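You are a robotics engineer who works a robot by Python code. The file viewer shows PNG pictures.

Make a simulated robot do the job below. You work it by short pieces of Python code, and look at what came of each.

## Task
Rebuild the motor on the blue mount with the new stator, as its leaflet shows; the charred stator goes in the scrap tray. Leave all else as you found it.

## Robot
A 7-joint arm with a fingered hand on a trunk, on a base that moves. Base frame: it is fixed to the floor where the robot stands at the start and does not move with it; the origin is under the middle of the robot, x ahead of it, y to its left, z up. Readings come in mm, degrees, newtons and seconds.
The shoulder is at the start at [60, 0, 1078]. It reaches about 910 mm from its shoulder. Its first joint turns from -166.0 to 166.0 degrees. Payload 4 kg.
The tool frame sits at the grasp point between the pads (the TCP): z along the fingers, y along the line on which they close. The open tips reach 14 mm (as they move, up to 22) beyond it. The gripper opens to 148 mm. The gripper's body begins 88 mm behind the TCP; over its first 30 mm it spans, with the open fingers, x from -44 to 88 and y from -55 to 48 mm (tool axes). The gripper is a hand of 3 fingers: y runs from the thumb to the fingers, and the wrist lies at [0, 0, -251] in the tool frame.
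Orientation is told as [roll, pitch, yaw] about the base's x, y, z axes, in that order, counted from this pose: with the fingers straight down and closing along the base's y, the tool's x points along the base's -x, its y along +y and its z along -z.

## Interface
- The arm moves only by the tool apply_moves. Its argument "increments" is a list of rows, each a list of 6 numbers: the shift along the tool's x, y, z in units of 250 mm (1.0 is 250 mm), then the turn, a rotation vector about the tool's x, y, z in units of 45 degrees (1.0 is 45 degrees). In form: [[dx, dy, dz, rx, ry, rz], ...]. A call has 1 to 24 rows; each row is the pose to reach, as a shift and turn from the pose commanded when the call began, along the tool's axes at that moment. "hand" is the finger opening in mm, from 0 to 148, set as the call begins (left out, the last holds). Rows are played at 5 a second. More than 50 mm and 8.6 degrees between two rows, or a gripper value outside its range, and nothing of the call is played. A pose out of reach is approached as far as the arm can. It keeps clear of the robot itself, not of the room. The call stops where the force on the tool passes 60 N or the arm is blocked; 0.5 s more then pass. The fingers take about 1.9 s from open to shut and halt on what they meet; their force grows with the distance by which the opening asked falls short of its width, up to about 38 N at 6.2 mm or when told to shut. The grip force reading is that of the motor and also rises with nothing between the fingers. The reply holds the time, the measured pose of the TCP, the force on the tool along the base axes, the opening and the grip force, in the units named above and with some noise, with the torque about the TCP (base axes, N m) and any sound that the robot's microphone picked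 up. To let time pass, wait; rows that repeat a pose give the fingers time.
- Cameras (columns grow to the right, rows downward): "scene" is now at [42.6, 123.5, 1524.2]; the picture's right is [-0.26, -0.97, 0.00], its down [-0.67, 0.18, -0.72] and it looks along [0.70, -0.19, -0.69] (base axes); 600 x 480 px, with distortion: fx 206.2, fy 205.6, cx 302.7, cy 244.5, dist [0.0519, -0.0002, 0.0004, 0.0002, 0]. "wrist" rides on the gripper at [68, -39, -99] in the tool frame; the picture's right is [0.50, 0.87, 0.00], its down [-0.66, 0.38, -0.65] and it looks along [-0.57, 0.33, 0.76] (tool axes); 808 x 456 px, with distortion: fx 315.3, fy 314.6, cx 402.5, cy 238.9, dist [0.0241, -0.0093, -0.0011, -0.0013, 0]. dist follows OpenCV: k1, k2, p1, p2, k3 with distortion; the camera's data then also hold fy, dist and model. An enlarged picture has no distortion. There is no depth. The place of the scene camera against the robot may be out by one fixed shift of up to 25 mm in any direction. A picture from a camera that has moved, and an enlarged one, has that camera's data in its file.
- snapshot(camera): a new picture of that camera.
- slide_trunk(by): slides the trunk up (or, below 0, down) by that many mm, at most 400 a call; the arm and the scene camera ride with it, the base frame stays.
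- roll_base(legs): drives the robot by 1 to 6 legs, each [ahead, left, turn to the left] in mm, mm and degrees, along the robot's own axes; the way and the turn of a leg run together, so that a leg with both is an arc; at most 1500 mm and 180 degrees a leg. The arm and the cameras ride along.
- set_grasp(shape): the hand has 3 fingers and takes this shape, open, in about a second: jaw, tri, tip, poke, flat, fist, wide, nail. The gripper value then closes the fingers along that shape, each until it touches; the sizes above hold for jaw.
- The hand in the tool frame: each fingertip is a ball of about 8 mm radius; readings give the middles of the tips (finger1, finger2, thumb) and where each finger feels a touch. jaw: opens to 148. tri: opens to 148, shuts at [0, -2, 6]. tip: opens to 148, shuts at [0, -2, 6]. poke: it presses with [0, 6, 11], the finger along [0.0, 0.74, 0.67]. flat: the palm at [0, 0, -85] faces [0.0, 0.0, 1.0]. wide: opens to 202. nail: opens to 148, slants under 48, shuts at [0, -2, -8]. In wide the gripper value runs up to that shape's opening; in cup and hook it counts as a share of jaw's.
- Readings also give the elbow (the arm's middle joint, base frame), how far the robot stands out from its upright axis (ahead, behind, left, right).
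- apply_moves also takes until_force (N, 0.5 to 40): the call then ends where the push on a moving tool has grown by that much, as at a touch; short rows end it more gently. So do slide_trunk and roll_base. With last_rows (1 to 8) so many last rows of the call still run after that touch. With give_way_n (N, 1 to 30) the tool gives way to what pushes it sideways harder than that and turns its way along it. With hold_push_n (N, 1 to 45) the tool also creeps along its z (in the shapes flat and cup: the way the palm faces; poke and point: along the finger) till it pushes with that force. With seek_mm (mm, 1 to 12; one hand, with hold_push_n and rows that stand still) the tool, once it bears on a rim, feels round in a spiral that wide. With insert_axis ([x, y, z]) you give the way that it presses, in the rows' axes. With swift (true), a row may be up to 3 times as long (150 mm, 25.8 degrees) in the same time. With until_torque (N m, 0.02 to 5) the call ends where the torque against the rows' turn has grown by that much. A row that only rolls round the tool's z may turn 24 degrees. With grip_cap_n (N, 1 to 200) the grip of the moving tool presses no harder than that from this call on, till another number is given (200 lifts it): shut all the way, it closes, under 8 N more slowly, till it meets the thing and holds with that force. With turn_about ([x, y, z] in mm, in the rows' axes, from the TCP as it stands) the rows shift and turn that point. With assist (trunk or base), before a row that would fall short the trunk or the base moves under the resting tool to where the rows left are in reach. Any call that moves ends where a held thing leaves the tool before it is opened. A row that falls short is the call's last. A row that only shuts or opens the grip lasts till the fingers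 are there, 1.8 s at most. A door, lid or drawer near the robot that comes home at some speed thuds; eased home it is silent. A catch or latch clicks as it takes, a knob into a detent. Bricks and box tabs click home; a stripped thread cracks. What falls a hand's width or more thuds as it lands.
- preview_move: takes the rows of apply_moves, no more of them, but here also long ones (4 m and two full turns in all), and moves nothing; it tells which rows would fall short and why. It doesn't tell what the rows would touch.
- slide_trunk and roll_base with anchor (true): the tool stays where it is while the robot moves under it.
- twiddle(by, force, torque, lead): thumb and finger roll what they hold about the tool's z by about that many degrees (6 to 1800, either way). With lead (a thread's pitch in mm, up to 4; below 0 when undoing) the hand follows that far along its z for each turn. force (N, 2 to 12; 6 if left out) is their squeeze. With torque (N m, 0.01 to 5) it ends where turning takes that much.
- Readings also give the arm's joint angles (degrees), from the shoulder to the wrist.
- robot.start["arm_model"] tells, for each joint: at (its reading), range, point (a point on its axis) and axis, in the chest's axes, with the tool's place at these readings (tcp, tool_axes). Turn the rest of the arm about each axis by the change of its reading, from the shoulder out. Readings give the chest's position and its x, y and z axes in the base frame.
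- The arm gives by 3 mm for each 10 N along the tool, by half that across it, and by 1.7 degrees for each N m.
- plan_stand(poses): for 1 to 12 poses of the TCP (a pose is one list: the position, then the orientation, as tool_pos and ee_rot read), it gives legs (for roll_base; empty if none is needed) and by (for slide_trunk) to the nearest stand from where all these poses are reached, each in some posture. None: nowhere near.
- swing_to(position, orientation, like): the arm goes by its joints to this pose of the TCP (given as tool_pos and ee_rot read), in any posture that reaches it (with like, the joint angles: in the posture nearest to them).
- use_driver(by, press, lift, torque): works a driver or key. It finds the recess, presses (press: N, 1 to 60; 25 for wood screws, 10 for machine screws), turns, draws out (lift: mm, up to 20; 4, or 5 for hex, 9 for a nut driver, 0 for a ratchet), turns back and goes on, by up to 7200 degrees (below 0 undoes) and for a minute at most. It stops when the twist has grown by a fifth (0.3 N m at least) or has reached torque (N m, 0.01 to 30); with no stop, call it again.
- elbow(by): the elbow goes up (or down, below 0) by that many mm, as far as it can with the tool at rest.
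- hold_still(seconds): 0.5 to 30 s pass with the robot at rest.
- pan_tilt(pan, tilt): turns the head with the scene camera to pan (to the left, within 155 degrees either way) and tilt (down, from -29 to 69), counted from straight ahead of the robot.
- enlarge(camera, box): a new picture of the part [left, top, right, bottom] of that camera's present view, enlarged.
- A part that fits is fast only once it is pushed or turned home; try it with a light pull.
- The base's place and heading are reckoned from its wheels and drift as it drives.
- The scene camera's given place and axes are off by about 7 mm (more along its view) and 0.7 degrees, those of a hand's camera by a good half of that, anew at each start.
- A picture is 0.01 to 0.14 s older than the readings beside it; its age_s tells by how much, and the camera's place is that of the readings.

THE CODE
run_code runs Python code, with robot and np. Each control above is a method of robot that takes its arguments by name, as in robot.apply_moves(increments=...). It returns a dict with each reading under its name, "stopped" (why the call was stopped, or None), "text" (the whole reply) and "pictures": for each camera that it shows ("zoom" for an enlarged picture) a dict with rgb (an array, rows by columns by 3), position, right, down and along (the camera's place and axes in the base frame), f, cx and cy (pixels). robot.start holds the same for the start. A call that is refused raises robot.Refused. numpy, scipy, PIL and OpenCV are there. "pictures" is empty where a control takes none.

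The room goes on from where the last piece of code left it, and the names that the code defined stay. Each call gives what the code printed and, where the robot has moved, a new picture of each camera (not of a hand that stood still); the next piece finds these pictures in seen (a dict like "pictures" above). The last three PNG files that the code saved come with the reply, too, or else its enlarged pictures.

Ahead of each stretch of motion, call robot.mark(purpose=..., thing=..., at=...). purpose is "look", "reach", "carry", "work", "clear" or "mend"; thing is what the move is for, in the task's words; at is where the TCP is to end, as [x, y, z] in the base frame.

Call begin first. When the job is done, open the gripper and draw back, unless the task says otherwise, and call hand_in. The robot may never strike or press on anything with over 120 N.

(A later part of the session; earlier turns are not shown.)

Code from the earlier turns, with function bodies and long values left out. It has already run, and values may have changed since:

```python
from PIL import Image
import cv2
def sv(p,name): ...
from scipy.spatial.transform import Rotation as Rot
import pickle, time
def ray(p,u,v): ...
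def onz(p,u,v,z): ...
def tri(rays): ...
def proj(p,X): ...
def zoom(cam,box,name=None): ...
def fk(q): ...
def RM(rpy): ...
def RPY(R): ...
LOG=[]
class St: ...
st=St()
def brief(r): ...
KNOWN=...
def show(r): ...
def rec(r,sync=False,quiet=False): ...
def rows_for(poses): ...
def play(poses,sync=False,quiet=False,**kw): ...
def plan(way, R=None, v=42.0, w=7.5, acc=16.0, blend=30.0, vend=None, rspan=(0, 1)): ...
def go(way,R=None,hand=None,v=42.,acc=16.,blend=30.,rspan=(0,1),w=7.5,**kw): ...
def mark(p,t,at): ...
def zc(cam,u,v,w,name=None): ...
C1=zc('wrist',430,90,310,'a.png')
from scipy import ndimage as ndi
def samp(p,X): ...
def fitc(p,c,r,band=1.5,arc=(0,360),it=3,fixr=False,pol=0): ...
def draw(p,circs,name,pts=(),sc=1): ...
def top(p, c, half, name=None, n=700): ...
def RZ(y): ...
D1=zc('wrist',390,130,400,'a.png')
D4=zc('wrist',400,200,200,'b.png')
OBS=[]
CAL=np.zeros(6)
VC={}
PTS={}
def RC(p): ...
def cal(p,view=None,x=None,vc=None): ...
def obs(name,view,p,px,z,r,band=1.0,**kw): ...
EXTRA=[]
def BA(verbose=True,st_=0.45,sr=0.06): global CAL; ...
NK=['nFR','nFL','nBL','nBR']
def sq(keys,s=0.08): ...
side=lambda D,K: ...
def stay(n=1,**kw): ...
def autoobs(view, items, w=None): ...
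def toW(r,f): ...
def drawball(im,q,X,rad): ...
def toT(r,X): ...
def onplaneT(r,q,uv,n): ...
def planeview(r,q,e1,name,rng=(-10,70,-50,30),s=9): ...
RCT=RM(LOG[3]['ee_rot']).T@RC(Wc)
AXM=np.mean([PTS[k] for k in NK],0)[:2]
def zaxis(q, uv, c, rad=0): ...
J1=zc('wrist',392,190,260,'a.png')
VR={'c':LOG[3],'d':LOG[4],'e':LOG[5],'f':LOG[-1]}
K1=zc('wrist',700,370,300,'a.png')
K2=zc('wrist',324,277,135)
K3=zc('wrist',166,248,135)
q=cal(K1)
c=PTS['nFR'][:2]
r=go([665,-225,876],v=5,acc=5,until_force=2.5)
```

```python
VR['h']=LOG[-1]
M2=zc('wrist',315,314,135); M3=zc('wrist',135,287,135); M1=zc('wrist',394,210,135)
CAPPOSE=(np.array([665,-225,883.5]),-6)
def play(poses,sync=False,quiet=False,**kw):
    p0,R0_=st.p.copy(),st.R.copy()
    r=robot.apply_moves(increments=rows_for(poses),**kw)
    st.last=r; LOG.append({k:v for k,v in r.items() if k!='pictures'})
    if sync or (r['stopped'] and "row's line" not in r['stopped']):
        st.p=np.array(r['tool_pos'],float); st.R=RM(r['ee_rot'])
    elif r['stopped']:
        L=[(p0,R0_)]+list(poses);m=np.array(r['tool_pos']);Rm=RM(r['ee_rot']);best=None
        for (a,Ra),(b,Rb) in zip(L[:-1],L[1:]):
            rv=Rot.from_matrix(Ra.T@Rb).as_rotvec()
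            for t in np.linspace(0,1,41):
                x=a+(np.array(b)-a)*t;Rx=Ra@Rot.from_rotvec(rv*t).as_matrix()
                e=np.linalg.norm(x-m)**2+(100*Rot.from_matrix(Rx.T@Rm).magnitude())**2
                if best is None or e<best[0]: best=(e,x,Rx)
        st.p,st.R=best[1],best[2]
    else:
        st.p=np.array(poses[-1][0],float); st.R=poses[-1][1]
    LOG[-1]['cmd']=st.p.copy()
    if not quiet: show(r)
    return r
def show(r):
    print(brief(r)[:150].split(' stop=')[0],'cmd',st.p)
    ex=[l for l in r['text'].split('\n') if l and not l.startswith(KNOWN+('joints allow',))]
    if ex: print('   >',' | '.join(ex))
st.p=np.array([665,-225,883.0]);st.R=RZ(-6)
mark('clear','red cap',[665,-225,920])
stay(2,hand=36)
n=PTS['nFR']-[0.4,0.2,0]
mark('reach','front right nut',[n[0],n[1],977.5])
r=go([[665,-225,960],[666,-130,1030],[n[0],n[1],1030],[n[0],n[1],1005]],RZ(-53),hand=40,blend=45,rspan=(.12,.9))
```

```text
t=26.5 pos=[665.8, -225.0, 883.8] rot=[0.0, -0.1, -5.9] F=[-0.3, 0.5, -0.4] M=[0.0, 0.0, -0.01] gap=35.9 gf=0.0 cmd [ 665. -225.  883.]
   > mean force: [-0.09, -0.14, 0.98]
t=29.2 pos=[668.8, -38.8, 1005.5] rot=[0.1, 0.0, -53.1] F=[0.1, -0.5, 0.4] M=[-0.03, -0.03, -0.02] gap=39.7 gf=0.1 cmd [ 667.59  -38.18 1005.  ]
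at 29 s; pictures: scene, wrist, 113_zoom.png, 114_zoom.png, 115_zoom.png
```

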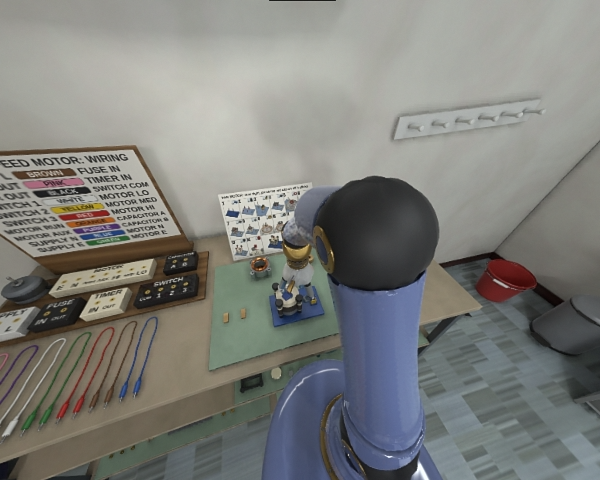

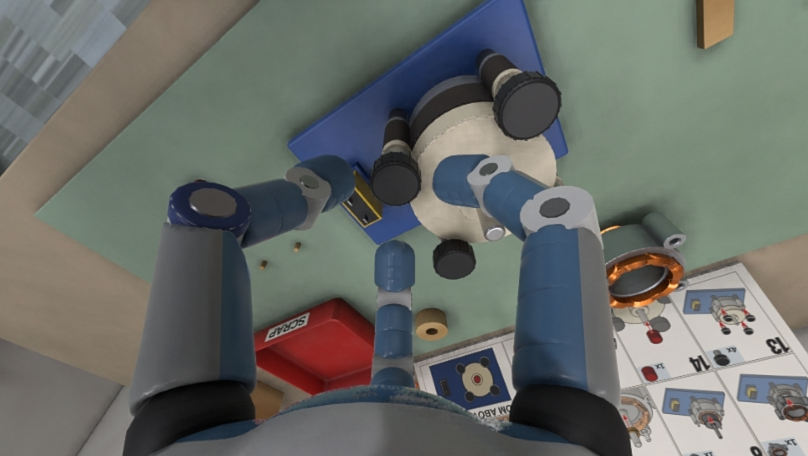

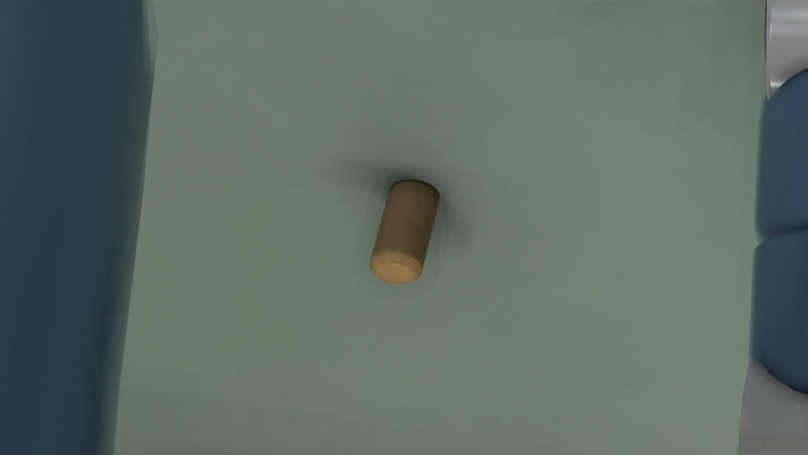

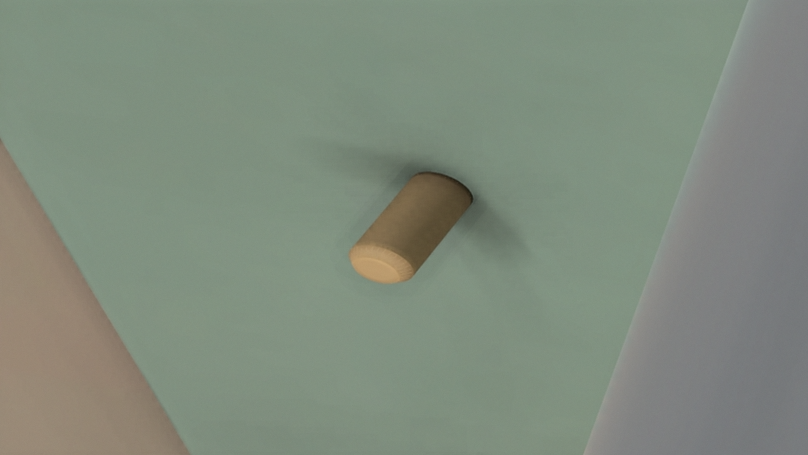

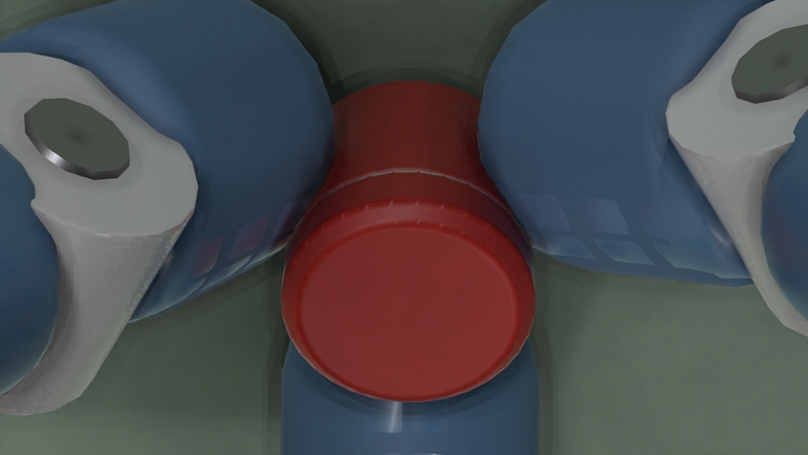

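```python
VR['i']=LOG[-1]
N1=zc('wrist',397,185,135);N2=zc('wrist',530,106,180);N3=zc('wrist',470,250,135);N4=zc('wrist',431,325,135);N5=zc('wrist',280,257,135);N6=zc('wrist',675,241,135);N7=zc('wrist',310,350,200)
OBS[:]=[o for o in OBS if not(o[0] in NK and o[1]!='c') and o[0]!='cap']
EXTRA.pop(3)
ims=[]
def ob2(name,view,p,r_,band=1.5,pol=0,px=None,z=None,store=True,arc=(0,360)):
    q=cal(p,view);c=PTS[name].copy() if px is None else onz(q,*px,PTS[name][2] if z is None else z)
    f=fitc(q,c,r_,band=band,fixr=True,pol=pol,arc=arc);f=fitc(q,f['c'],r_,band=.6,pol=pol,arc=arc)
    if store: OBS.append((name,view,p,f['uv']));PTS.setdefault(name,f['c'].copy())
    print(name,view,f['c'],'r=%.2f'%f['r'],f['inl'])
    im=draw(q,[(f['c'],f['r'])],None);u,v=f['uv'];s=int(max(40,1.5*r_*q['f']/((f['c']-q['position'])@q['along'])))
    im=cv2.copyMakeBorder(im,400,400,400,400,cv2.BORDER_CONSTANT);ims.append(cv2.resize(im[int(v)+400-s:int(v)+400+s,int(u)+400-s:int(u)+400+s],(260,260),interpolation=cv2.INTER_AREA));return f
def sheet(name='a.png',k=4):
    L=ims+[np.zeros((260,260,3),np.uint8)]*(-len(ims)%k);Image.fromarray(np.vstack([np.hstack(L[i:i+k]) for i in range(0,len(L),k)])).save(name);ims.clear()
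OBS[:]=[o for o in OBS if o[0] not in NK]
for k in NK: ob2(k,'c',C1,11.1,band=.8,pol=-1)
ob2('nFR','d',D1,11.1,.8,-1);ob2('nBR','d',D1,11.1,.8,-1);ob2('nBL','d',D4,11.1,.8,-1)
ob2('nFR','f',J1,11.1,1.2,-1) if False else None
ob2('nBR','f',J1,11.1,1.2,-1,px=(139,77))
ob2('nFR','i',N1,11.1,1.5,-1);ob2('nFL','i',N2,11.1,1.5,-1);ob2('nBR','i',N3,11.1,1.5,-1)
ob2('ring','i',N4,19.6,3);ob2('eFL','i',N6,4.6,1.0,px=(404,227))
sheet();sv(N5,'b.png');sv(N6,'c.png')
```

```text
nFR c [668.01 -38.03 976.98] r=11.24 120
nFL c [657.49  28.74 976.99] r=11.25 120
nBL c [724.09  39.16 976.99] r=11.20 120
nBR c [734.6  -27.52 976.97] r=11.19 120
nFR d [668.03 -37.98 976.98] r=11.26 120
nBR d [734.57 -27.5  976.97] r=11.17 93
nBL d [724.15  39.29 976.99] r=11.18 120
nBR f [733.79 -27.96 976.97] r=11.11 120
nFR i [667.1  -37.45 976.98] r=11.12 116
nFL i [656.45  28.81 976.99] r=11.08 120
nBR i [733.6  -26.84 976.97] r=11.19 118
ring i [ 925.18 -103.15  889.32] r=19.95 116
eFL i [845.4  140.25 910.88] r=4.65 105
at 29 s; pictures: a.png, b.png, c.png
```

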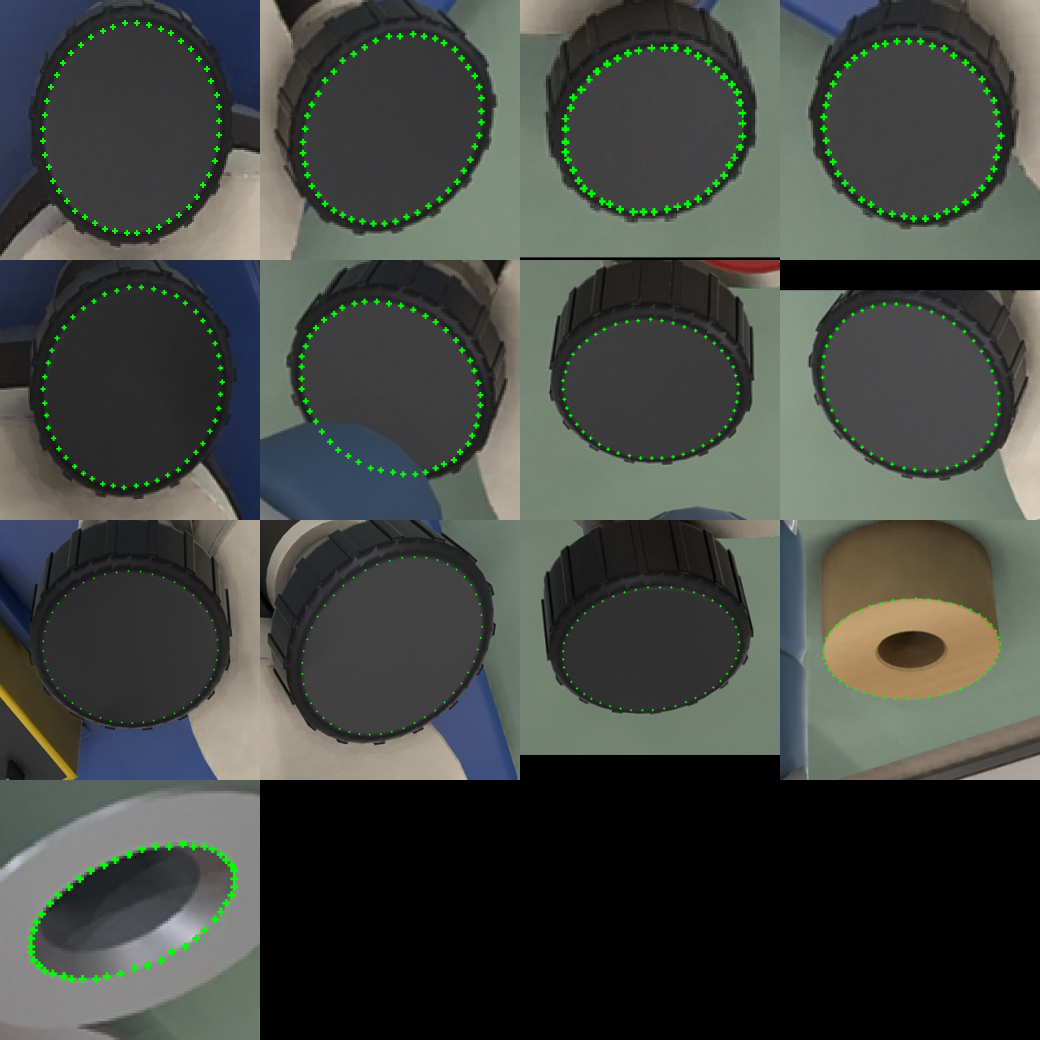

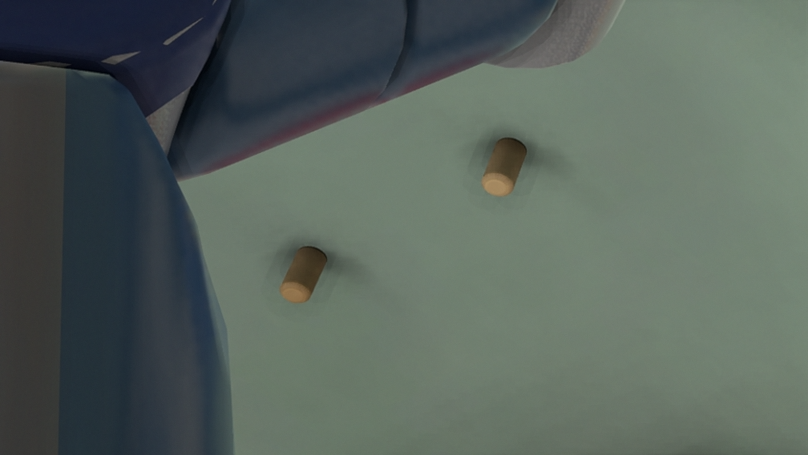

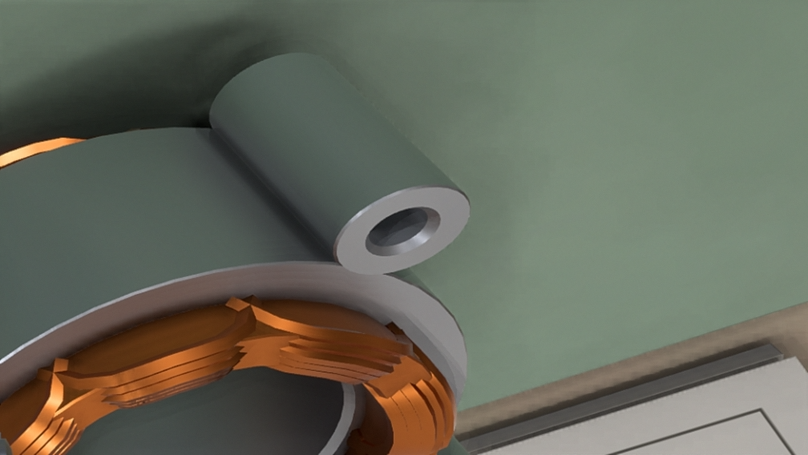

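```python
def addpx(name,view,p,uv,z):
    OBS.append((name,view,p,np.array(uv,float)));PTS.setdefault(name,onz(cal(p,view),*uv,z))
addpx('p2','g',K2,(394,260),877);addpx('p2','h',M2,(395.5,271),877);addpx('p2','i',N5,(497.5,186),877)
addpx('p4','g',K3,(375,263.5),877);addpx('p4','h',M3,(378,269),877);addpx('p3','i',N5,(293.5,294),877)
EXTRA.append(lambda D,c,V:np.r_[D['p2']+D['p4']-2*D['p3'],D['p2'][2]-D['p4'][2]]/0.15)
BA();print(side(PTS,NK),np.linalg.norm(PTS['p2']-PTS['p3']))
for v,rr in VR.items():
    p=[o[2] for o in OBS if o[1]==v][0]
    print(v,'cam-tool',toT(rr,p['position']),'in base',np.array(p['position'])-toW(rr,[68,-39,-99]),'vc',VC[v][:3])
print(RCT@CAL[:3])
```

```text
CAL [ 0.61  6.47 -6.2   0.08  3.12 -4.39] sd [0.52 0.47 0.44 0.08 0.16 0.16] cost 794.4458117285338 77
 view c [-0.54  0.64 -1.77  0.    0.14  0.06]
 view d [-0.5  -0.32  1.39 -0.14 -0.03  0.04]
 view e [ 1.29 -0.38  0.65  0.02 -0.1  -0.11]
 view f [ 1.37 -0.41  0.51 -0.01 -0.06  0.02]
 view g [-0.46  1.76  0.04  0.07  0.02  0.14]
 view h [-1.8   0.68 -4.47  0.07  0.4   0.06]
 view i [ 0.63 -1.97  3.65 -0.36 -0.38 -0.06]
  eBL [885.61 161.07 924.32] [1.34 1.6  1.37]
  eBR [901.7   99.18 924.31] [1.39 1.39 1.37]
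  eFL [823.7  145.   924.27] [1.06 1.36 1.36]
  eFR [839.78  83.13 924.33] [1.08 1.14 1.37]
  nBL [716.82  39.79 987.55] [0.5  0.58 0.98]
  nBR [732.79 -22.07 987.62] [0.57 0.5  0.97]
  nFL [654.83  23.88 987.54] [0.42 0.42 0.98]
  nFR [670.86 -38.01 987.59] [0.41 0.44 0.98]
  p2 [ 805.99 -212.84  840.73] [0.96 0.86 0.79]
  p3 [ 822.02 -273.57  840.59] [1.16 0.89 0.8 ]
  p4 [ 838.08 -334.52  840.69] [1.41 0.95 0.8 ]
  ring [914.29 -77.43 910.78] [1.72 1.06 1.57]
63.93863253922484 62.80721899400516
c cam-tool [ 68.57 -39.66 -98.38] in base [-0.45 -0.75 -0.62] vc [-0.54  0.64 -1.77]
d cam-tool [ 68.14 -38.81 -98.71] in base [-0.22  0.06 -0.29] vc [-0.5  -0.32  1.39]
e cam-tool [ 67.65 -38.08 -99.27] in base [-0.31  0.94  0.27] vc [ 1.29 -0.38  0.65]
f cam-tool [ 69.01 -38.56 -98.12] in base [-1.06 -0.29 -0.88] vc [ 1.37 -0.41  0.51]
g cam-tool [ 70.13 -38.63 -97.62] in base [-2.08  0.59 -1.38] vc [-0.46  1.76  0.04]
h cam-tool [ 68.93 -38.44 -98.29] in base [-0.86  0.66 -0.71] vc [-1.8   0.68 -4.47]
i cam-tool [ 69.28 -39.97 -98.27] in base [-1.55  0.44 -0.73] vc [ 0.63 -1.97  3.65]
[-0.42  0.94 -8.92]
at 29 s; pictures: none, as the robot has not moved
```

```python
CAL=np.array([3.87,2.82,-9.34,.17,0,-.03]);VC.clear()
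print(onz(cal(N5),497.5,186,877),onz(cal(N5),293.5,294,877),onz(cal(K2),394,260,877),onz(cal(M2),395.5,271,877),onz(cal(K3),375,263.5,877),onz(cal(M3),378,269,877))
```

```text
[ 751.54 -186.18  877.  ] [ 759.29 -235.41  877.  ] [ 759.08 -237.55  877.  ] [ 758.59 -236.81  877.  ] [ 774.02 -335.73  877.  ] [ 773.91 -334.38  877.  ]
at 29 s; pictures: none, as the robot has not moved
```

```python
OBS[:]=[(({'p2':'p1','p3':'p2'}.get(n,n) if v=='i' else n),v,p,uv) for n,v,p,uv in OBS]
PTS.pop('p3');PTS['p1']=np.array([751.5,-186,877]);PTS['p2']=np.array([759.,-236,877]);PTS['p4']=np.array([774.,-335,877])
EXTRA[-1]=lambda D,c,V:np.r_[2*D['p1']+D['p4']-3*D['p2'],D['p2'][2]-D['p4'][2]]/0.2
BA();print(side(PTS,NK),np.linalg.norm(PTS['p2']-PTS['p1']))
def vtab():
    for v,rr in VR.items():
        L=[o[2] for o in OBS if o[1]==v]
        if not L: continue
        p=L[0];d=np.array(p['position'])-toW(rr,[68.7,-39,-98.5])
        print(v,'cam-tool',d,'vc',VC[v][:3],'true-tool',d+VC[v][:3], 'true-cmd',d+VC[v][:3]+np.array(rr['tool_pos'])-rr['cmd'] if 'cmd' in rr else '')
vtab();print(RCT@CAL[:3])
```

```text
CAL [ 4.33  3.03 -9.16  0.21 -0.05 -0.19] sd [0.52 0.49 0.45 0.08 0.15 0.15] cost 32.15232530396776 77
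 view c [-0.34  0.26  0.06  0.04 -0.02  0.05]
 view d [-0.32  0.02 -0.28 -0.01  0.01  0.07]
 view e [ 0.21 -0.37 -0.21 -0.04 -0.   -0.04]
 view f [ 0.37  0.19  0.24  0.01 -0.02  0.02]
 view g [ 0.17  0.34 -0.12  0.01 -0.    0.04]
 view h [-0.22 -0.38  0.18 -0.   -0.   -0.04]
 view i [ 0.13 -0.05  0.13 -0.    0.03 -0.1 ]
  eBL [912.92 150.94 909.8 ] [1.45 1.57 1.42]
  eBR [923.6   84.07 909.8 ] [1.49 1.34 1.42]
  eFL [846.07 140.26 909.81] [1.14 1.35 1.41]
  eFR [856.75  73.39 909.8 ] [1.17 1.11 1.42]
  nBL [724.04  39.83 976.02] [0.52 0.59 1.01]
  nBR [734.76 -27.04 976.  ] [0.58 0.5  1.  ]
  nFL [657.2   29.07 976.  ] [0.43 0.44 1.01]
  nFR [667.93 -37.77 976.  ] [0.4  0.45 1.01]
  p1 [ 752.26 -187.28  876.17] [0.79 0.7  0.67]
  p2 [ 760.1  -236.62  876.19] [0.88 0.69 0.67]
  p4 [ 775.79 -335.29  876.22] [1.22 0.83 0.7 ]
  ring [ 924.05 -103.2   889.64] [1.82 1.07 1.69]
67.7020762461027 49.96416473270644
c cam-tool [ 0.24 -0.63 -0.12] vc [-0.34  0.26  0.06] true-tool [-0.1  -0.37 -0.06] true-cmd 
d cam-tool [0.32 0.5  0.21] vc [-0.32  0.02 -0.28] true-tool [ 0.    0.52 -0.07] true-cmd 
e cam-tool [0.24 1.38 0.77] vc [ 0.21 -0.37 -0.21] true-tool [0.45 1.   0.56] true-cmd 
f cam-tool [-0.52  0.15 -0.38] vc [0.37 0.19 0.24] true-tool [-0.15  0.34 -0.14] true-cmd 
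g cam-tool [-1.38  0.51 -0.88] vc [ 0.17  0.34 -0.12] true-tool [-1.21  0.86 -1.  ] true-cmd 
h cam-tool [-0.17  0.58 -0.21] vc [-0.22 -0.38  0.18] true-tool [-0.39  0.2  -0.03] true-cmd 
i cam-tool [-1.13 -0.12 -0.23] vc [ 0.13 -0.05  0.13] true-tool [-1.   -0.17 -0.1 ] true-cmd [ 0.21 -0.8   0.4 ]
[ 5.37  1.9  -8.91]
at 29 s; pictures: none, as the robot has not moved
```

```python
MOUNT=[toT(rr,[o[2] for o in OBS if o[1]==v][0]['position']) for v,rr in VR.items()]
def wpic(): return robot.snapshot(camera='wrist')['pictures']['wrist']
def here(view=None,add=True):
    # best guess of the true TCP, from the camera's place
    p=wpic();r=st.last
    if add and not getattr(st,'_seen',None)==r['clock']: MOUNT.append(toT(r,p['position']));st._seen=r['clock']
    m=np.mean(MOUNT,0);R=RM(r['ee_rot']);a=np.array(p['position'])-R@m
    if view in VC: return a+VC[view][:3]
    return .75*a+.25*np.array(r['tool_pos'])
print(np.mean(MOUNT,0),np.std(MOUNT,0),here('i',add=False),st.p)
st.p=here('i',add=False)
n=PTS['nFR']
r=go([[n[0],n[1],995],[n[0],n[1],978]],hand=36,v=5,acc=5,until_force=4); print(here())
zc('wrist',394,210,220,'a.png');zc('scene',296,298,60,'b.png');
```

```text
[ 68.81 -38.88 -98.38] [0.74 0.63 0.47] [ 667.77  -39.14 1005.52] [ 667.59  -38.18 1005.  ]
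t=31.0 pos=[667.3, -36.6, 979.1] rot=[0.0, 0.0, -53.1] F=[0.8, 0.4, -0.2] M=[-0.01, 0.03, -0.05] gap=34.9 gf=0.1 cmd [667.93 -37.77 978.  ]
[667.24 -37.25 978.98]
at 31 s; pictures: scene, wrist, a.png, b.png
```

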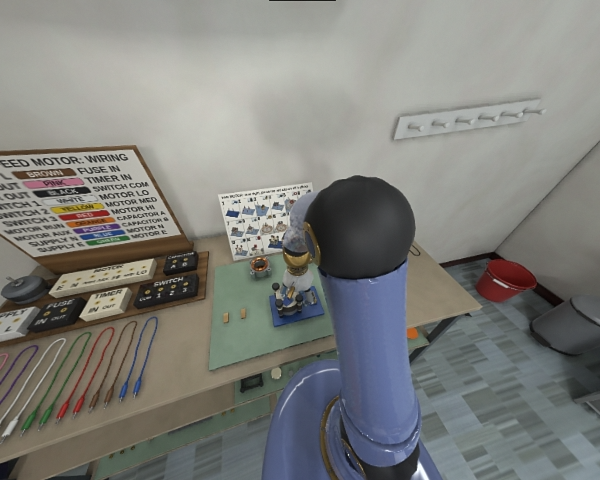

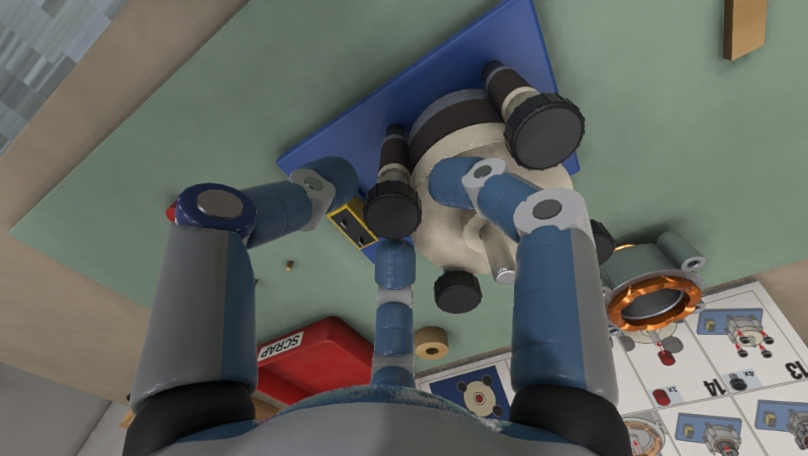

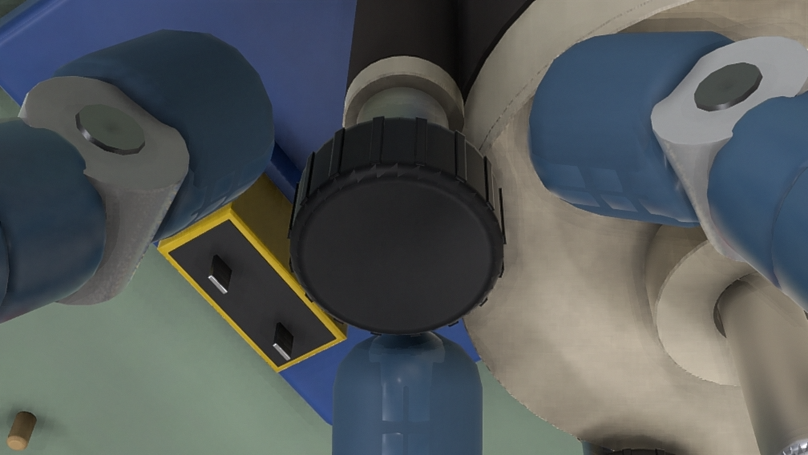

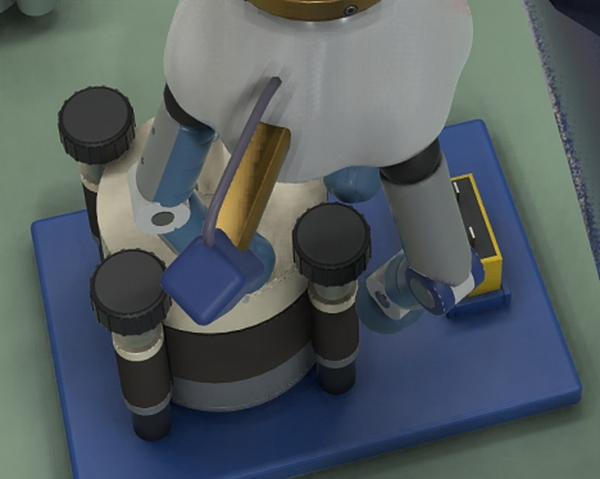

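```python
mark('work','front right nut',[n[0],n[1],977])
r=play([(st.p+[0.4,-0.3,-1.8],st.R)],hand=0,grip_cap_n=8); print(r['fingertips'],here())
O1=zc('wrist',394,210,135,'a.png')
r=robot.twiddle(by=-35,force=10,lead=-1.0,torque=0.6); rec(r,quiet=True); print(r['text']); print(here())
O2=zc('wrist',394,210,135,'b.png')
```

```text
t=31.7 pos=[667.7, -36.8, 979.3] rot=[0.1, 0.0, -53.2] F=[0.8, 0.5, 0.4] M=[0.03, 0.01, 0.0] gap=16.8 gf=0.1 cmd [668.33 -38.07 976.2 ]
   > touch: [[10.1, 6.2, 6.9], [-12.1, 6.8, 5.9], [-1.0, -12.7, 6.8]]
[[15.0, 9.4, 6.3], [-16.9, 9.4, 6.2], [-0.6, -17.2, 7.6]] [667.77 -37.46 979.31]
clock: 37.6
tool_pos: [666.1, -38.0, 980.5]
ee_rot: [-0.1, -0.2, -18.2]
contact_force: [-0.3, -0.4, 0.6]
mean force: [-0.19, -0.15, 1.06]
moment: [0.02, 0.0, 0.0]
finger_gap: 23.1
gripper_force: 0.1
shape: tip
fingertips: [[17.3, 8.8, 5.7], [-16.9, 9.4, 6.2], [0.2, -18.4, 5.8]]
joint angles: [-10.8, 14.6, -5.1, 125.5, 1.8, 40.0, -57.9]
elbow: [437.0, -95.9, 1453.1]
trunk travel left (down, up): [-574.0, 16.0]
robot x, y, heading: [264.5, -143.2, 9.2]
stands out: [474.0, 324.0, 320.0, 296.0]
chest position: [265.9, -143.0, 1137.8]
chest axes: [[0.9864, 0.1642, -0.0001], [-0.1642, 0.9864, -0.0001], [0.0, 0.0001, 1.0]]
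head pan, tilt: [-15.0, 43.8]
fingers rolled: -35.0
strokes: 1
[666.74 -38.36 979.7 ]
at 38 s; pictures: scene, wrist, a.png, b.png
```

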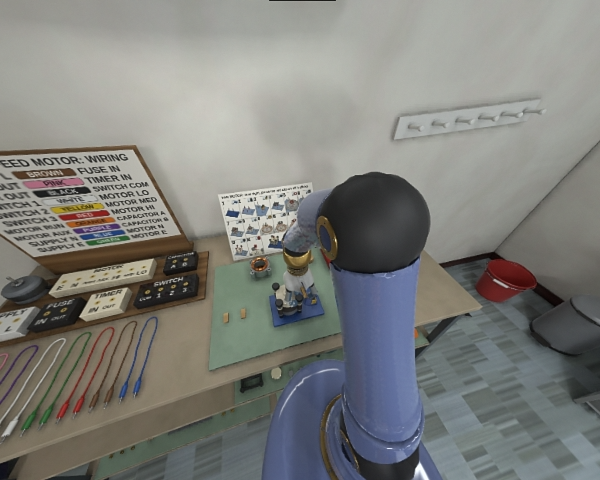

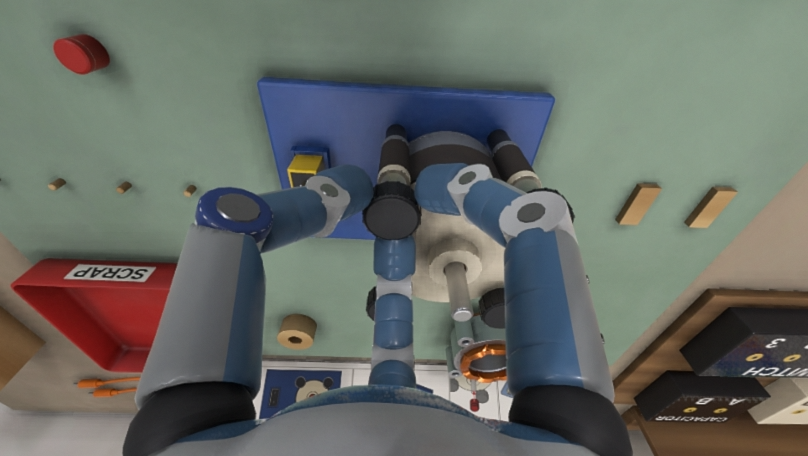

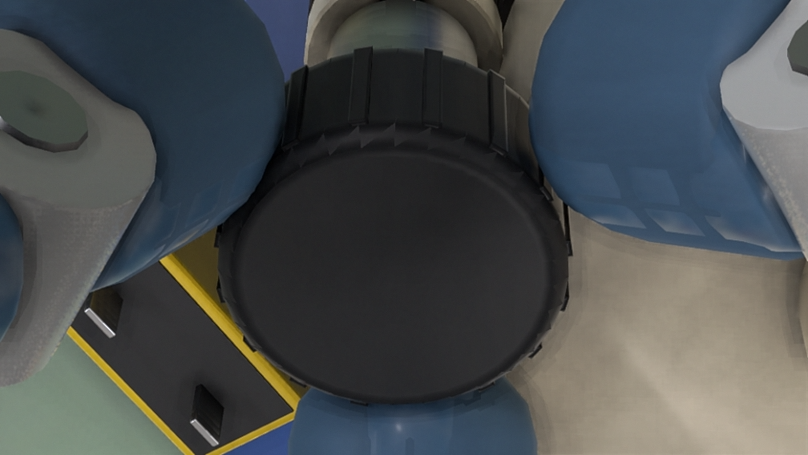

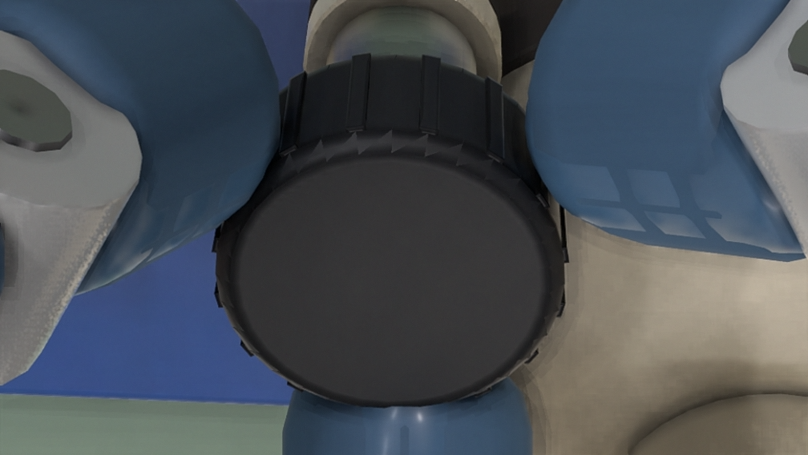

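```python
t0=time.time()
def roll(y1,p1=None,hand=None,wait=1,step=22.,**kw):
    y0=RPY(st.R)[2];dy=(y1-y0+180)%360-180;p0=st.p.copy();p1=p0 if p1 is None else np.array(p1,float)
    same=np.allclose(p0,p1);k=int(np.ceil(abs(dy)/(step if same else min(step,8.4))))
    ps=[(p0,st.R)]*wait+[(p0+(p1-p0)*i/k,RZ(y0+dy*i/k)) for i in range(1,k+1)]
    if hand is not None: kw['hand']=hand
    return play(ps,**kw)
def nut_meas(name,ztop=None,r_=11.15,show_=False):
    # nut top: place in the tool frame and height along the stud's axis
    p=zc('wrist',394,212,135);q=cal(p);c=PTS[name].copy()
    if ztop is not None: c[2]=ztop
    f=fitc(q,c,r_,band=1.6,fixr=True,pol=-1);f=fitc(q,f['c'],r_,band=.6,pol=-1)
    o=q['position'];X=o+(f['c']-o)*r_/f['r']
    if show_: draw(q,[(f['c'],f['r'])],'a.png')
    return zaxis(q,f['uv'],PTS[name][:2]),X,f
st.p=here();st.R=RZ(-18.15)
r=roll(-73,[n[0],n[1],977.3],hand=31);print(here())
print(nut_meas('nFR')[:2])
r=roll(1.5,hand=0,grip_cap_n=8,until_torque=0.5);print(here(),r['fingertips'])
print(nut_meas('nFR',show_=True)[:2],time.time()-t0)
```

```text
t=40.0 pos=[668.5, -36.8, 979.4] rot=[0.2, 0.2, -72.6] F=[0.6, 1.2, 5.1] M=[0.13, -0.07, -0.02] gap=31.6 gf=0.1 cmd [667.93 -37.77 977.3 ]
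[667.39 -37.26 980.05]
(array([667.63, -38.06, 976.35]), array([667.26, -37.69, 977.05]))
t=41.9 pos=[667.8, -38.9, 980.1] rot=[-0.1, -0.1, 1.9] F=[0.8, -3.6, 1.6] M=[0.0, -0.04, 0.03] gap=11.0 gf=8.1 cmd [667.93 -37.77 977.3 ]
   > touch: [[10.1, 4.4, 4.8], [-12.0, 6.7, 7.5], [-0.2, -13.0, 6.8]]
[667.49 -38.57 980.94] [[13.0, 5.6, 4.6], [-13.8, 8.8, 7.2], [-0.4, -15.5, 7.5]]
(array([668.07, -38.04, 976.88]), array([667.38, -38.41, 977.93])) 76.051598072052
at 42 s; pictures: scene, wrist, a.png
```

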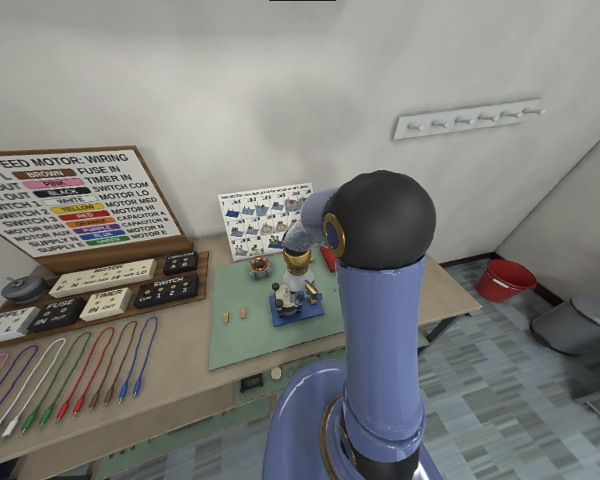

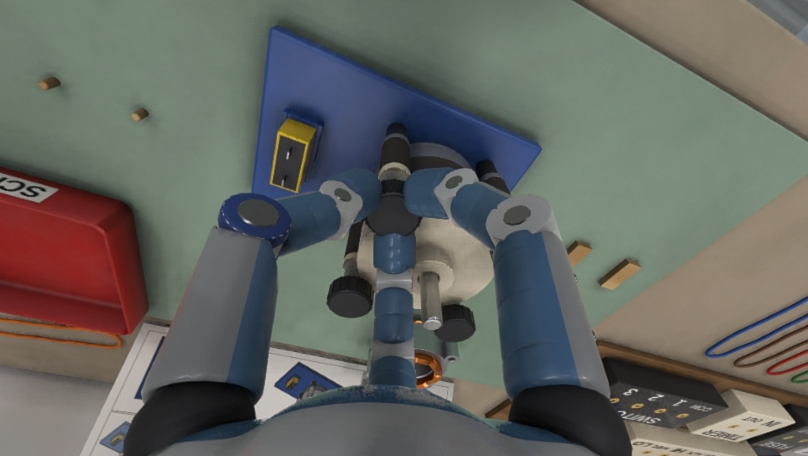

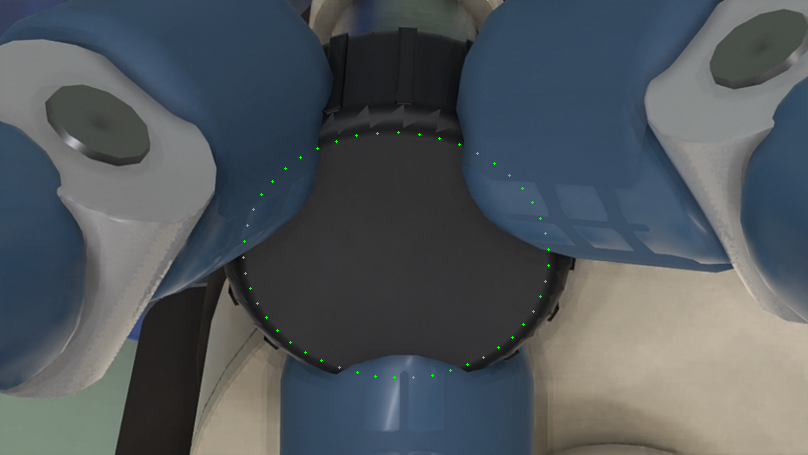

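```python
import re as _re
t0=time.time();zc('scene',296,298,45,'b.png');print(time.time()-t0)
def pv(d):
    t=robot.preview_move(increments=[list(map(float,st.R.T@np.array(d)/250))+[0,0,0]])['text']
    return np.array(eval(t.split('(base frame): ')[1].split('\n')[0]))
t0=time.time();A=np.mean([pv([k/5]*3)-k/5 for k in range(5)],0);print(time.time()-t0)
print(A-np.array([RM(r['ee_rot'])@np.array(f) for f in r['fingertips']]))
print(r['text'])
```

```text
1.8222312927246094
1.0274670124053955
[[667.77 -36.96 976.83]
 [668.09 -38.24 977.39]
 [667.47 -36.91 977.67]]
clock: 41.9
tool_pos: [667.8, -38.9, 980.1]
ee_rot: [-0.1, -0.1, 1.9]
contact_force: [0.8, -3.6, 1.6]
moment: [0.0, -0.04, 0.03]
finger_gap: 11.0
gripper_force: 8.1
shape: tip
fingertips: [[13.0, 5.6, 4.6], [-13.8, 8.8, 7.2], [-0.4, -15.5, 7.5]]
touch: [[10.1, 4.4, 4.8], [-12.0, 6.7, 7.5], [-0.2, -13.0, 6.8]]
joint angles: [-5.7, 14.6, 0.4, 125.4, -0.3, 40.0, -76.0]
elbow: [437.2, -101.0, 1454.3]
joints allow a turn about the tool's z of: [310.0, -150.0]
trunk travel left (down, up): [-574.0, 16.0]
robot x, y, heading: [264.5, -143.2, 9.1]
stands out: [470.0, 324.0, 320.0, 296.0]
chest position: [265.7, -143.4, 1137.8]
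chest axes: [[0.9864, 0.1641, 0.0002], [-0.1641, 0.9864, 0.0002], [-0.0002, -0.0003, 1.0]]
head pan, tilt: [-15.0, 43.8]
at 42 s; pictures: scene, wrist, b.png
```

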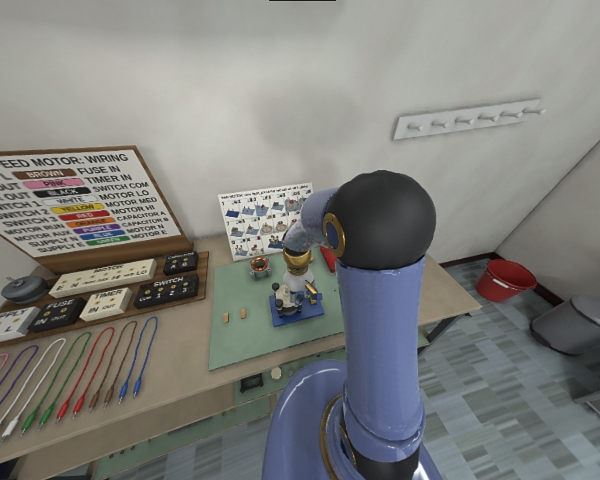

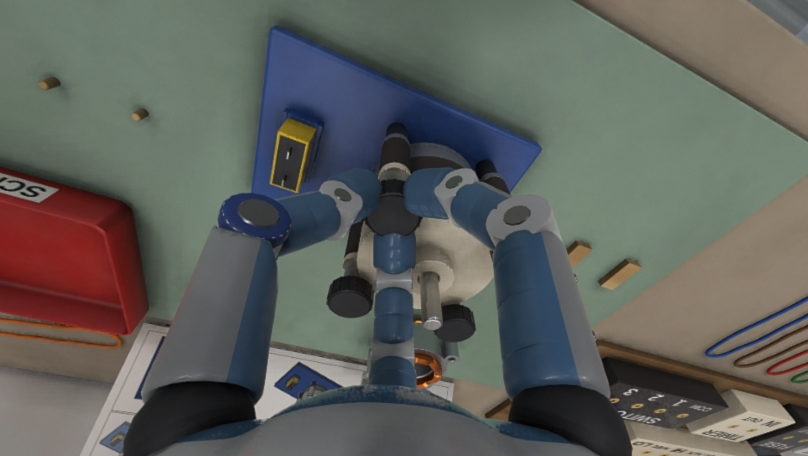

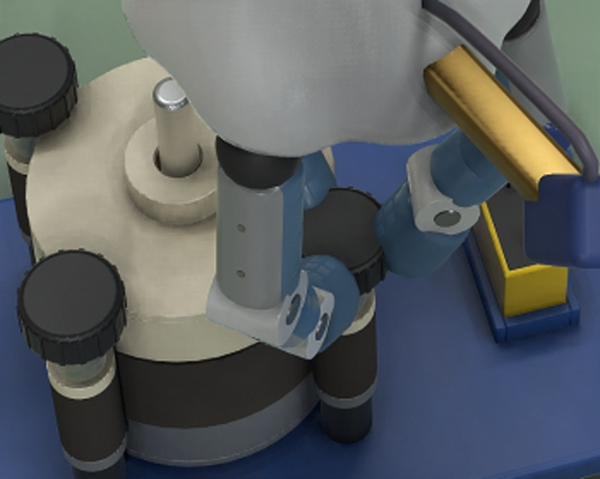

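```python
t0=time.time()
def relz(name,ref,view=None,r_=11.15,dz=1.5):
    # height of the nut's top, with the camera's place pinned by a nut that has not moved
    base=wpic();q0=cal(base);out=[]
    for k,zz in ((ref,0),(name,dz)):
        c=PTS[k]+[0,0,zz];uv=proj(q0,c)[0];p=zc('wrist',*uv,150);q=cal(p)
        f=fitc(q,c,r_,band=1.8,fixr=True,pol=-1);f=fitc(q,f['c'],r_,band=.6,pol=-1);out.append((q,f))
    d=PTS[ref]-out[0][1]['c'];q,f=out[1];q=dict(q);q['position']=q['position']+d
    return zaxis(q,f['uv'],PTS[name][:2]),out[0][1]['inl'],f['inl']
r=play([(st.p,st.R),(st.p+[0,0,1.7],st.R)],hand=31); print(time.time()-t0)
print(relz('nFR','nBR'))
r=roll(-71,wait=0);print(here(),time.time()-t0)
print(relz('nFR','nFL'))
r=roll(-1,hand=0,grip_cap_n=4);print(here(),r['fingertips'],time.time()-t0)
print(nut_meas('nFR',978,show_=True)[:2],time.time()-t0)
```

```text
t=43.6 pos=[669.0, -38.4, 979.2] rot=[0.0, 0.0, 1.6] F=[-0.1, -0.7, -0.1] M=[0.04, -0.01, 0.02] gap=31.7 gf=0.1 cmd [667.93 -37.77 979.  ]
46.34995889663696
(array([667.87, -37.67, 975.82]), 110, 120)
t=44.9 pos=[669.4, -38.7, 979.1] rot=[-0.1, -0.1, -71.0] F=[-0.9, 1.6, 0.5] M=[0.02, 0.02, 0.01] gap=31.8 gf=0.0 cmd [667.93 -37.77 979.  ]
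[667.55 -37.85 978.84] 69.83415412902832
(array([667.58, -38.12, 975.04]), 120, 120)
t=46.7 pos=[668.1, -39.1, 979.9] rot=[-0.1, -0.1, -0.7] F=[0.2, -3.0, -0.6] M=[-0.02, 0.03, -0.02] gap=13.9 gf=4.1 cmd [667.93 -37.77 979.  ]
   > touch: [[9.7, 6.3, 5.1], [-13.2, 5.2, 5.8], [-1.0, -13.2, 7.4]]
[667.64 -38.47 979.52] [[11.6, 6.2, 5.5], [-14.9, 7.4, 6.6], [0.5, -15.8, 6.7]] 96.96415829658508
(array([668.09, -38.1 , 976.04]), array([667.49, -38.39, 976.92])) 98.77467632293701
at 47 s; pictures: scene, wrist, a.png
```

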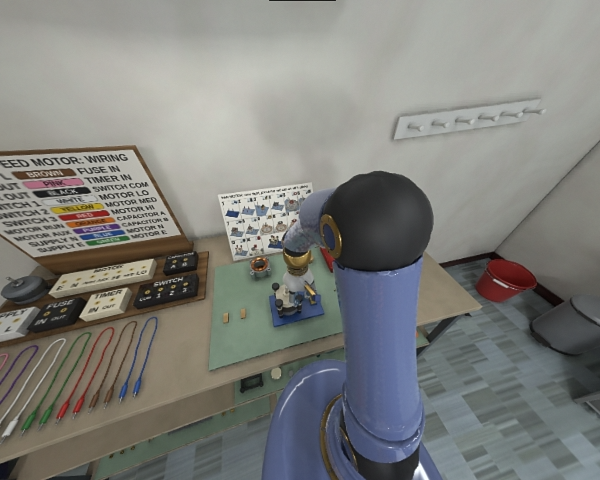

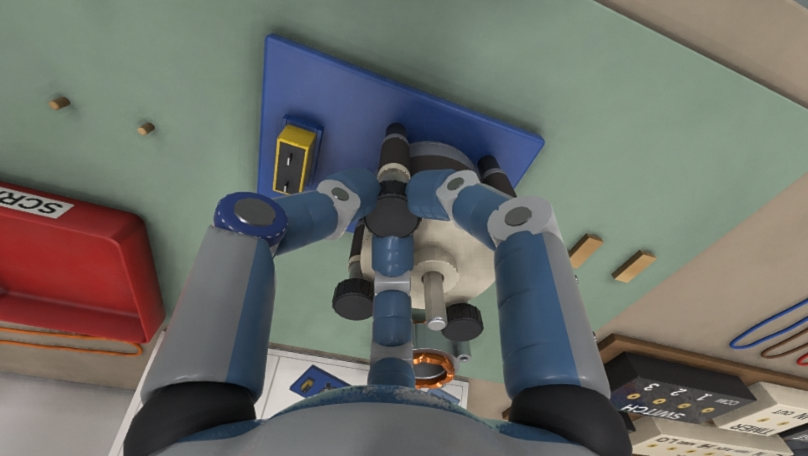

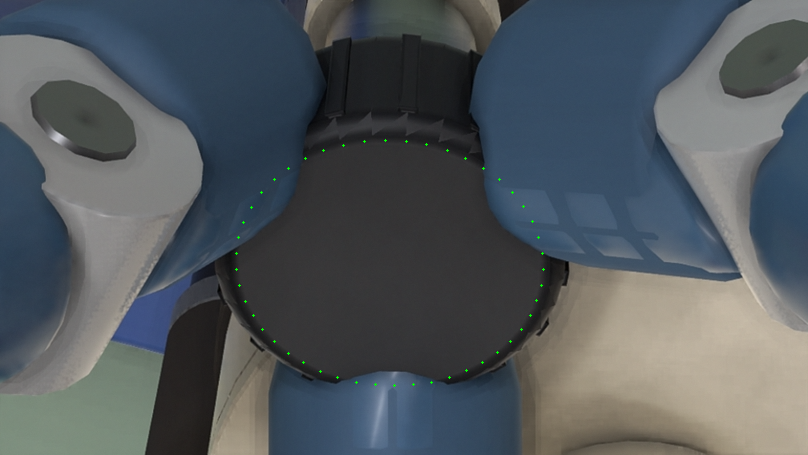

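```python
P1=zc('wrist',394,212,135)
def ribs(p,name,ztop=None,span=75):
    q=cal(p);c=PTS[name].copy()
    if ztop is not None: c[2]=ztop
    f=fitc(q,c,11.15,band=1.8,fixr=True,pol=-1);f=fitc(q,f['c'],11.15,band=.6,pol=-1);c=f['c']
    a0=np.degrees(np.arctan2(*(q['position']-c)[1::-1]))%360
    th=np.arange(a0-span,a0+span,.2);zz=np.linspace(1,-13,100)
    X=np.stack([c[0]+12.6*np.cos(np.radians(th))[None]+0*zz[:,None],c[1]+12.6*np.sin(np.radians(th))[None]+0*zz[:,None],c[2]+zz[:,None]+0*th[None]],-1)
    I=np.nan_to_num(samp(q,X));return th,I
rowsI=[]
for p in (N1,O1,O2,P1):
    th,I=ribs(p,'nFR');im=np.zeros((100,1200,3),np.uint8);k=int((th[0]-70)/.2);J=np.clip(I*3.5,0,255).astype(np.uint8)[:,:1200-k];im[:,k:k+J.shape[1]]=J
    for a in range(70,310,10): cv2.line(im,(int((a-70)/.2),0),(int((a-70)/.2),8),(255,255,0));cv2.putText(im,str(a),(int((a-70)/.2),20),0,.35,(255,255,0))
    rowsI.append(im)
Image.fromarray(np.vstack(rowsI)).save('a.png')
```

```text
at 47 s; pictures: a.png
```

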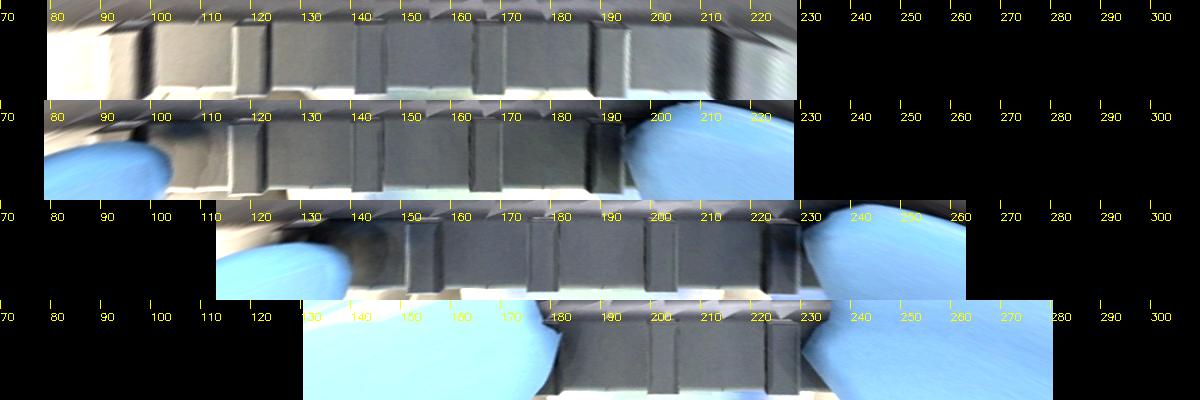

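```python
def ribphase(p,name,ztop=None):
    th,I=ribs(p,name,ztop,span=16);g=np.abs(ndi.gaussian_filter1d(I[35:75].mean((0,2)),1.5,order=1))
    ph=np.arange(0,24,.2);sc=[sum(np.interp([a+k*24-2.8,a+k*24+2.8],th,g,0,0).sum() for k in range(-1,16))/max(1,sum(((th[0]<a+k*24+s)&(a+k*24+s<th[-1])) for k in range(-1,16) for s in(-2.8,2.8))) for a in ph]
    return round(float(ph[int(np.argmax(sc))]),1)
print([ribphase(p,'nFR') for p in (N1,O1,O2,P1)])
t0=time.time()
r=roll(-66,hand=31,wait=1);P2=zc('wrist',394,190,135,'a.png');print(ribphase(P2,'nFR'),time.time()-t0)
r=roll(-6,hand=0,grip_cap_n=4);P3=zc('wrist',394,190,135,'b.png');print(ribphase(P3,'nFR'),r['fingertips'],time.time()-t0)
sv(N1,'c.png')
```

```text
[0.4, 0.2, 9.6, 10.0]
t=48.8 pos=[667.6, -37.7, 979.2] rot=[-0.1, -0.2, -66.0] F=[-0.4, -0.2, 0.5] M=[-0.01, 0.04, -0.01] gap=29.6 gf=0.0 cmd [667.93 -37.77 979.  ]
19.2 24.59585213661194
t=50.4 pos=[667.6, -39.3, 980.1] rot=[-0.3, -0.2, -5.8] F=[-1.1, -3.0, 1.9] M=[-0.06, 0.04, -0.02] gap=14.0 gf=4.1 cmd [667.93 -37.77 979.  ]
   > touch: [[10.4, 5.4, 6.5], [-13.5, 6.5, 6.3], [-0.2, -13.6, 6.0]]
16.8 [[11.8, 6.9, 6.4], [-14.2, 7.9, 5.6], [0.7, -16.0, 6.4]] 44.55305862426758
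at 50 s; pictures: scene, wrist, a.png, b.png, c.png
```

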